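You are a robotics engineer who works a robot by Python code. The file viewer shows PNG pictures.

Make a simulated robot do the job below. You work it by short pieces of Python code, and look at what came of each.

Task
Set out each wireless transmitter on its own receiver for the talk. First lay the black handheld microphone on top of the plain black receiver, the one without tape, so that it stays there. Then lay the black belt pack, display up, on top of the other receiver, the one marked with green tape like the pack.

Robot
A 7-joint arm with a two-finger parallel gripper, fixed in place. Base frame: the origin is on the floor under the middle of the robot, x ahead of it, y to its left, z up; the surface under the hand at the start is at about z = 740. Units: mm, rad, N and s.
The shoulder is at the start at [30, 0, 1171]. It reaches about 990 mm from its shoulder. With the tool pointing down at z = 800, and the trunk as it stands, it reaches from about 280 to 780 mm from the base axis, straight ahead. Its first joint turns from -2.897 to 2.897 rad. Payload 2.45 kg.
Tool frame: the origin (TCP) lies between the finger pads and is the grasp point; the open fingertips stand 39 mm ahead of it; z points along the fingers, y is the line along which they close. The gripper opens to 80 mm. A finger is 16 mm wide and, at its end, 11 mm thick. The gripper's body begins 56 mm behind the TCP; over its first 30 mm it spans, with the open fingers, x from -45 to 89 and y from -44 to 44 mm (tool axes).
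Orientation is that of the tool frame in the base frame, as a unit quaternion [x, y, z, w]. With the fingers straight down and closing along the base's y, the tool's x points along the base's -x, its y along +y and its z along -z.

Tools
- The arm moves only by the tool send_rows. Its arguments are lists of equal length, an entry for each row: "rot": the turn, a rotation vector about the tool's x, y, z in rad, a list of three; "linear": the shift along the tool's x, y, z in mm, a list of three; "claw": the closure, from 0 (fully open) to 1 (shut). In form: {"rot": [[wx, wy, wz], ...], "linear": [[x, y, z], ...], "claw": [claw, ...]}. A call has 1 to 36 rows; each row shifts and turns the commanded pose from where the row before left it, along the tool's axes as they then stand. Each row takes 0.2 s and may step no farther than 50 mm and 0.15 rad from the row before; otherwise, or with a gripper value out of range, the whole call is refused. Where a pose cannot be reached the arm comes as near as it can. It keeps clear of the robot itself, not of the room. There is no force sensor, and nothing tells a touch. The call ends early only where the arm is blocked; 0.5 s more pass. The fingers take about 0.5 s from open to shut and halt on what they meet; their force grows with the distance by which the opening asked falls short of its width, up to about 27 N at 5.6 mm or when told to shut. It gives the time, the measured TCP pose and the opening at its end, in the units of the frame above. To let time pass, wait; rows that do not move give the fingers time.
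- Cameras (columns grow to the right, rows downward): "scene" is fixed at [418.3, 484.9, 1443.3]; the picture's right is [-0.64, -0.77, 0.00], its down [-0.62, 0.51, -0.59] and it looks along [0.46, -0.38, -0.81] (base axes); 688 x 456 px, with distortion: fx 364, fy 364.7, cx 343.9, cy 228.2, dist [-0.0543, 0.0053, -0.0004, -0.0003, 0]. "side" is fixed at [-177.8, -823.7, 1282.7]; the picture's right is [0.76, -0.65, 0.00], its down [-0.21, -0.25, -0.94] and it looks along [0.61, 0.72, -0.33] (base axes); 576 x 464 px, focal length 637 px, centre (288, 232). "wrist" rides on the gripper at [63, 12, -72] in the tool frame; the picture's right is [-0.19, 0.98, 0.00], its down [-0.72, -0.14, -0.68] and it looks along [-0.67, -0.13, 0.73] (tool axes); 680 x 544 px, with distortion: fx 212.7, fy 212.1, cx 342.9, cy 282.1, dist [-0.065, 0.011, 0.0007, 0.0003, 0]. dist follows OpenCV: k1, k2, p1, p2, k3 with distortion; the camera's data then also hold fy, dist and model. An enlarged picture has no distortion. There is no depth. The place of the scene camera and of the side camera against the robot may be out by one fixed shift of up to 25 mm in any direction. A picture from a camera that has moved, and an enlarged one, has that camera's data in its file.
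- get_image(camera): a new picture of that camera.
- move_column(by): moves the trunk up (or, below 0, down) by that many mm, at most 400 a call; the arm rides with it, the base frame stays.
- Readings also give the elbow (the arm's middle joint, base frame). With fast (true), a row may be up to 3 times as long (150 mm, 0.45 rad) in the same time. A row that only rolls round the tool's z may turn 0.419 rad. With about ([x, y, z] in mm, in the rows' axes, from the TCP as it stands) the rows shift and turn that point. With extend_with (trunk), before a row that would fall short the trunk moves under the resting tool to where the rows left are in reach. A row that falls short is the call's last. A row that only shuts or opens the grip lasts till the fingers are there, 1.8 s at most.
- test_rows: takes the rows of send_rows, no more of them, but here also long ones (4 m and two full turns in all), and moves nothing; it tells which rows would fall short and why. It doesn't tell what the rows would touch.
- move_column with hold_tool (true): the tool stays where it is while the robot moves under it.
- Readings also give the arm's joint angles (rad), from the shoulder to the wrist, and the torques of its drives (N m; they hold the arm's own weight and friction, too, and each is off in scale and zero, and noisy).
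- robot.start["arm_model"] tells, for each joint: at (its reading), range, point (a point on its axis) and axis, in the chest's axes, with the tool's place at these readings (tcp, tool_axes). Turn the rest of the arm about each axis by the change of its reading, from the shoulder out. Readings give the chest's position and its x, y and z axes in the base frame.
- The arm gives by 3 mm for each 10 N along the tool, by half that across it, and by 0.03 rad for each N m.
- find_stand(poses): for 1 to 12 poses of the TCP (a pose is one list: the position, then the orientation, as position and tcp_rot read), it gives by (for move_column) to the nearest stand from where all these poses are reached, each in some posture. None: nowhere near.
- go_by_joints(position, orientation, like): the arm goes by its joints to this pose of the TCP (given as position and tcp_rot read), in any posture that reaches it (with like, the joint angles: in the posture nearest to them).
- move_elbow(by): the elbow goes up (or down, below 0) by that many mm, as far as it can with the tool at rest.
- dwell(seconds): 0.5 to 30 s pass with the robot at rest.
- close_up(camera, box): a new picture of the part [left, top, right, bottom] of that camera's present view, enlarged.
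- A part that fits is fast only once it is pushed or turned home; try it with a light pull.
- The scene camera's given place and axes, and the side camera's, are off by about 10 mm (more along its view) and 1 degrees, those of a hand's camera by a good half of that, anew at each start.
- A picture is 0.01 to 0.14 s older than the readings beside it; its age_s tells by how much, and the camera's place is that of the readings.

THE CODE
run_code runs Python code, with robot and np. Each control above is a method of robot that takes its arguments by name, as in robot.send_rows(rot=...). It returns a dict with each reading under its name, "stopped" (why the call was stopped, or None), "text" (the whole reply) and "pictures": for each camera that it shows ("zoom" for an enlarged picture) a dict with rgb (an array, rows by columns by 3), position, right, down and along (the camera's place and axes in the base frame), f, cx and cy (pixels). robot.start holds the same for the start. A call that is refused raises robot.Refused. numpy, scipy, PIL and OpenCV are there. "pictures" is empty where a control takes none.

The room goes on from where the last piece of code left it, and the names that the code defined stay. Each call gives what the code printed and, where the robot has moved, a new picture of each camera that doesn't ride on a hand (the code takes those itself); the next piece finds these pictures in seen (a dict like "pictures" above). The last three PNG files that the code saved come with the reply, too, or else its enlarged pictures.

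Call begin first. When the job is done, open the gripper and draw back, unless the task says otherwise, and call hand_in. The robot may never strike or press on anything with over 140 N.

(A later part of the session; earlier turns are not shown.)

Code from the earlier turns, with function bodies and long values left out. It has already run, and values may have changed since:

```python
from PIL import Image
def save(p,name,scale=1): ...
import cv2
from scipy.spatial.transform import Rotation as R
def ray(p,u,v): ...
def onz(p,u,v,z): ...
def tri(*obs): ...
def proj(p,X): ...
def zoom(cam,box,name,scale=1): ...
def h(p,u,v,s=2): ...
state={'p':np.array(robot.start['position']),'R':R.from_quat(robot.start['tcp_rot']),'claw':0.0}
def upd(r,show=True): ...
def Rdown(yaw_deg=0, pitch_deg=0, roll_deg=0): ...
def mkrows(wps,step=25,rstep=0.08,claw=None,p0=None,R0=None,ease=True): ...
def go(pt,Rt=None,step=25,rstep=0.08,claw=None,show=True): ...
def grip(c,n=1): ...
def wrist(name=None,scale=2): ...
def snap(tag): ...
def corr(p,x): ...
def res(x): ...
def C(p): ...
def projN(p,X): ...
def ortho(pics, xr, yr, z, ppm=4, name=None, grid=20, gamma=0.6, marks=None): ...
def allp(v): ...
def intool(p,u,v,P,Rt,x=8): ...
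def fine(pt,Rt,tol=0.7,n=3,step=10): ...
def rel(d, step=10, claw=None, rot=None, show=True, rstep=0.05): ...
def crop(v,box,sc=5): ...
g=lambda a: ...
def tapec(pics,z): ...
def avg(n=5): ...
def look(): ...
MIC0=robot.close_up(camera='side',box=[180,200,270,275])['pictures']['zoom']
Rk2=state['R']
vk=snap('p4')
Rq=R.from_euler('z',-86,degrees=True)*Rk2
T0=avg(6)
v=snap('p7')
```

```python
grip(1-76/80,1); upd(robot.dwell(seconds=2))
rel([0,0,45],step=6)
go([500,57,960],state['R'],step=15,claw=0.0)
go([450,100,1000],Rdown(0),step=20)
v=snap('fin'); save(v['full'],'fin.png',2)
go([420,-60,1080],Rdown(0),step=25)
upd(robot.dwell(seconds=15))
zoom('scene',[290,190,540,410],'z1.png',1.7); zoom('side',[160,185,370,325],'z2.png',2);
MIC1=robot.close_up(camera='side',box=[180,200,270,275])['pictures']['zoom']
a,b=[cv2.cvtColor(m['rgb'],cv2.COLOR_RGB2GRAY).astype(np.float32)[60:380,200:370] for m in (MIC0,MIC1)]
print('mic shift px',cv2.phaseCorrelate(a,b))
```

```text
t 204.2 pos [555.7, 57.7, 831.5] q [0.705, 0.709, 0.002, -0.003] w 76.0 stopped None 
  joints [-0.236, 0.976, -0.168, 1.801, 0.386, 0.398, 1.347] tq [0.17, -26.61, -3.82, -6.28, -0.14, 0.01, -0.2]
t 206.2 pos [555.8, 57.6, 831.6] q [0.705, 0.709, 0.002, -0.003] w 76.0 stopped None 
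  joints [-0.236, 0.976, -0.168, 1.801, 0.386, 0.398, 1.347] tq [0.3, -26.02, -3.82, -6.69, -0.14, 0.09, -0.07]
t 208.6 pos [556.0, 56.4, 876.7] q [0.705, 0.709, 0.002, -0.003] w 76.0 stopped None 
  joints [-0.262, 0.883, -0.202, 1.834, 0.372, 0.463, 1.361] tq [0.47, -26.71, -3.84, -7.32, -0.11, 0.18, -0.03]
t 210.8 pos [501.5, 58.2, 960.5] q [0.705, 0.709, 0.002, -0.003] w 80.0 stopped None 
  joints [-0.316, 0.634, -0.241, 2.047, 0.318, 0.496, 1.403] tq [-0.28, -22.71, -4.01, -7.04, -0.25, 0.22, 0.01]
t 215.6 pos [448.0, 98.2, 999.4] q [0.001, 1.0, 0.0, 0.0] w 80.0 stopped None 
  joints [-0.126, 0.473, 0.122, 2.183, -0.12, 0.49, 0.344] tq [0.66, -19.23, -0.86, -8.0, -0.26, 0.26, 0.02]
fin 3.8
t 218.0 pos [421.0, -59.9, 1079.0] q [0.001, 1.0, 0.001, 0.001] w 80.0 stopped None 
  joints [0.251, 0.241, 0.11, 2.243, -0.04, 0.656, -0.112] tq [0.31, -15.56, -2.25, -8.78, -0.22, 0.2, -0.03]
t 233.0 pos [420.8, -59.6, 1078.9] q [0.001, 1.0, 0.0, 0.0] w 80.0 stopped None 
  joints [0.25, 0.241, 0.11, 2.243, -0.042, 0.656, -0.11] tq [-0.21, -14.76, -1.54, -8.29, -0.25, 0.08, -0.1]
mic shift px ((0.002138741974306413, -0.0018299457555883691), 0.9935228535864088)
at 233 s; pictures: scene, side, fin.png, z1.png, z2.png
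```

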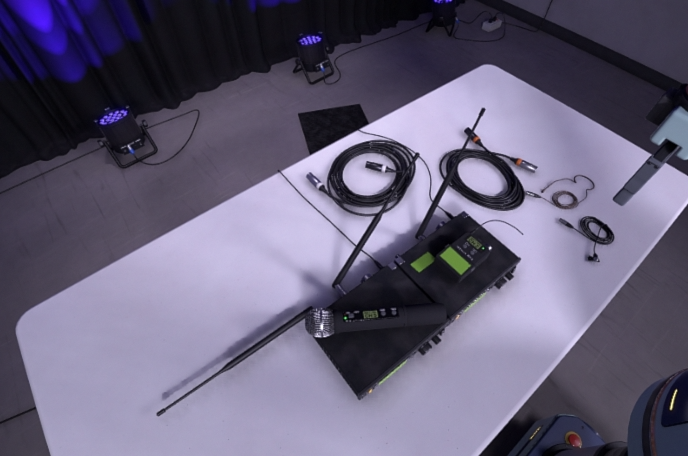

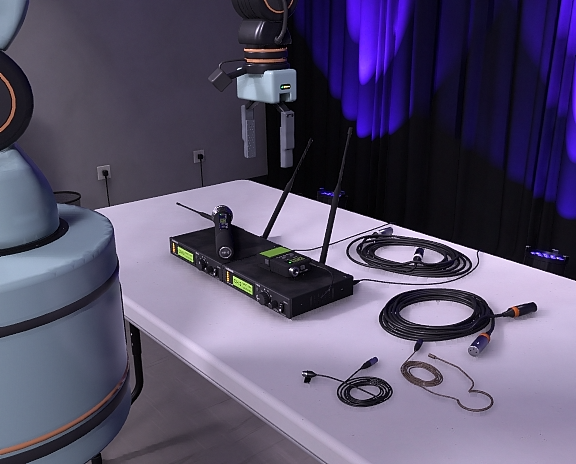

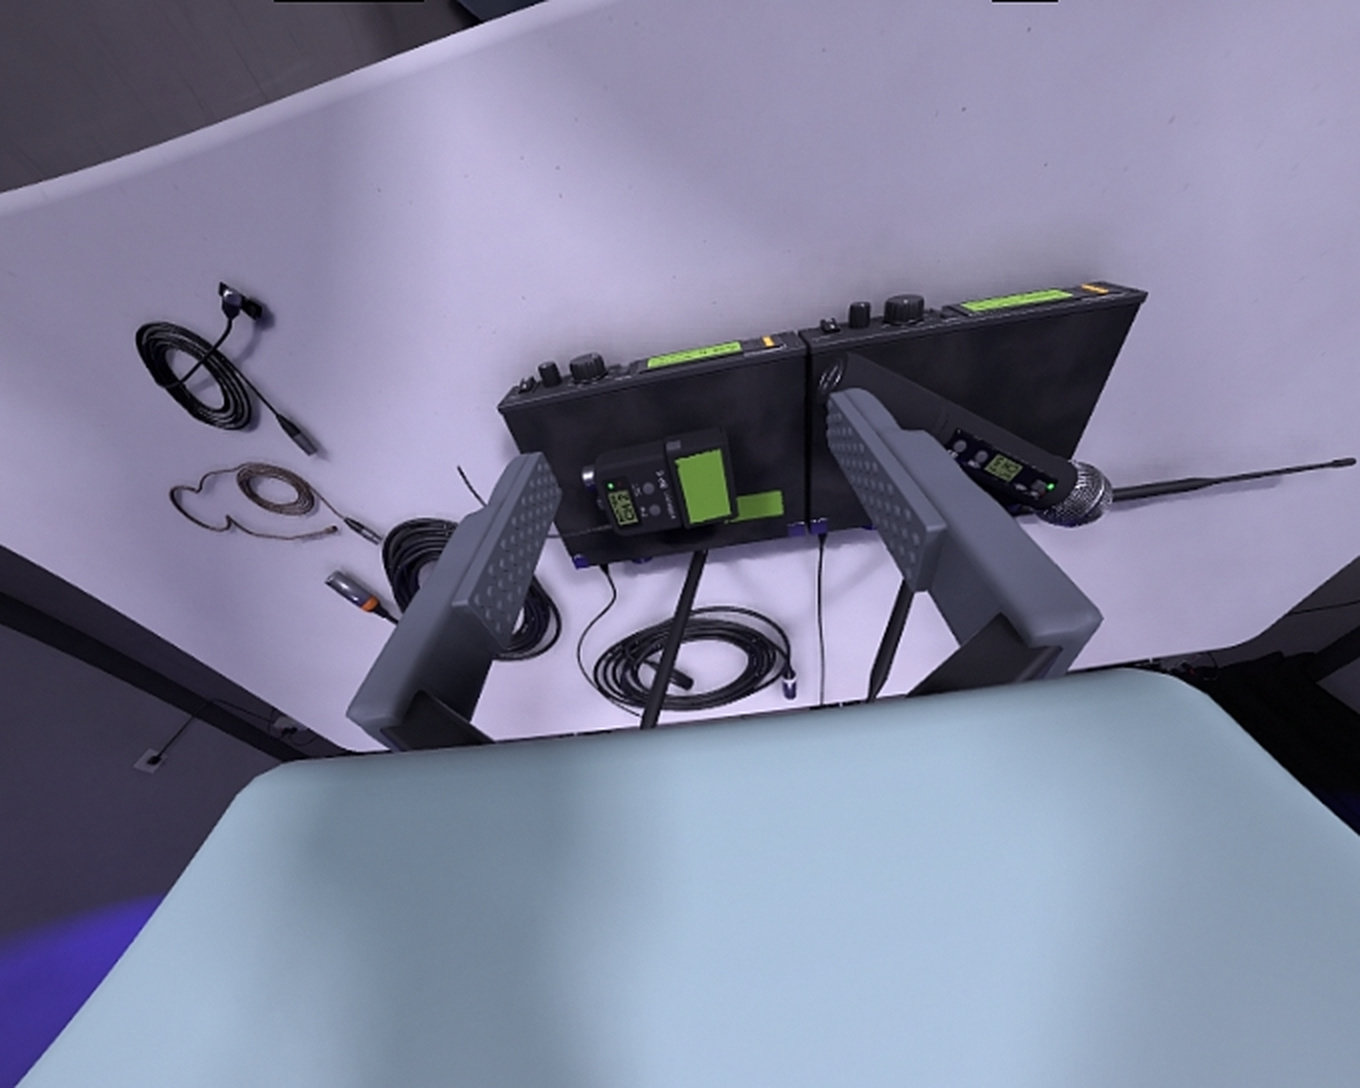

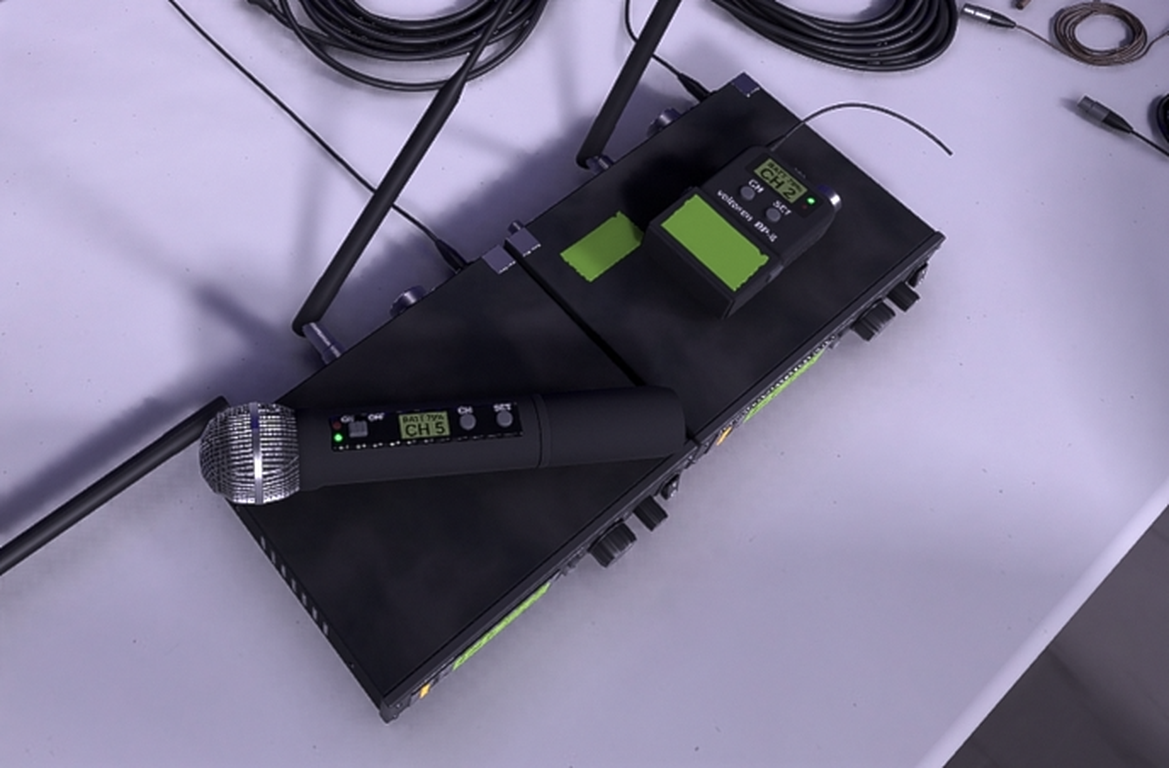

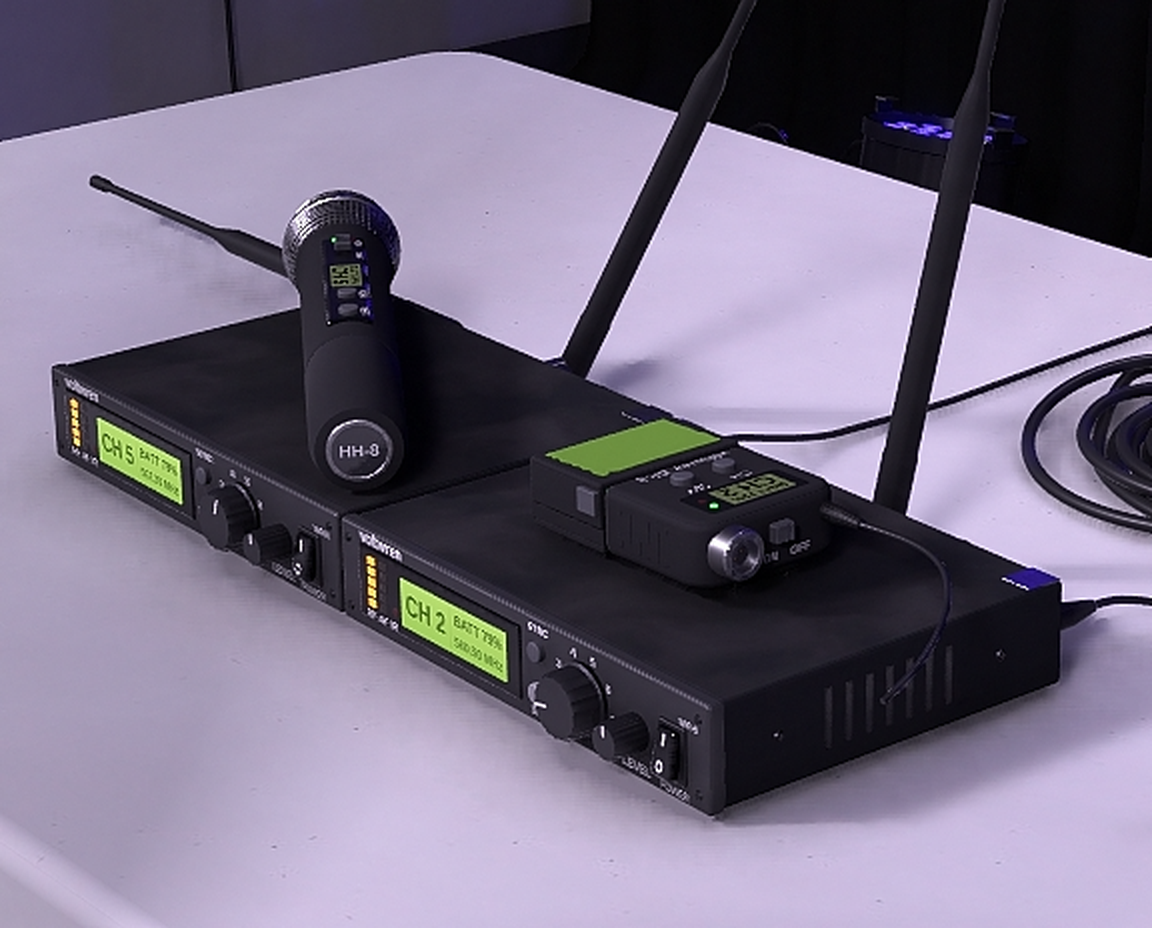

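Request:
hand_in()

```text
Handed in.
```

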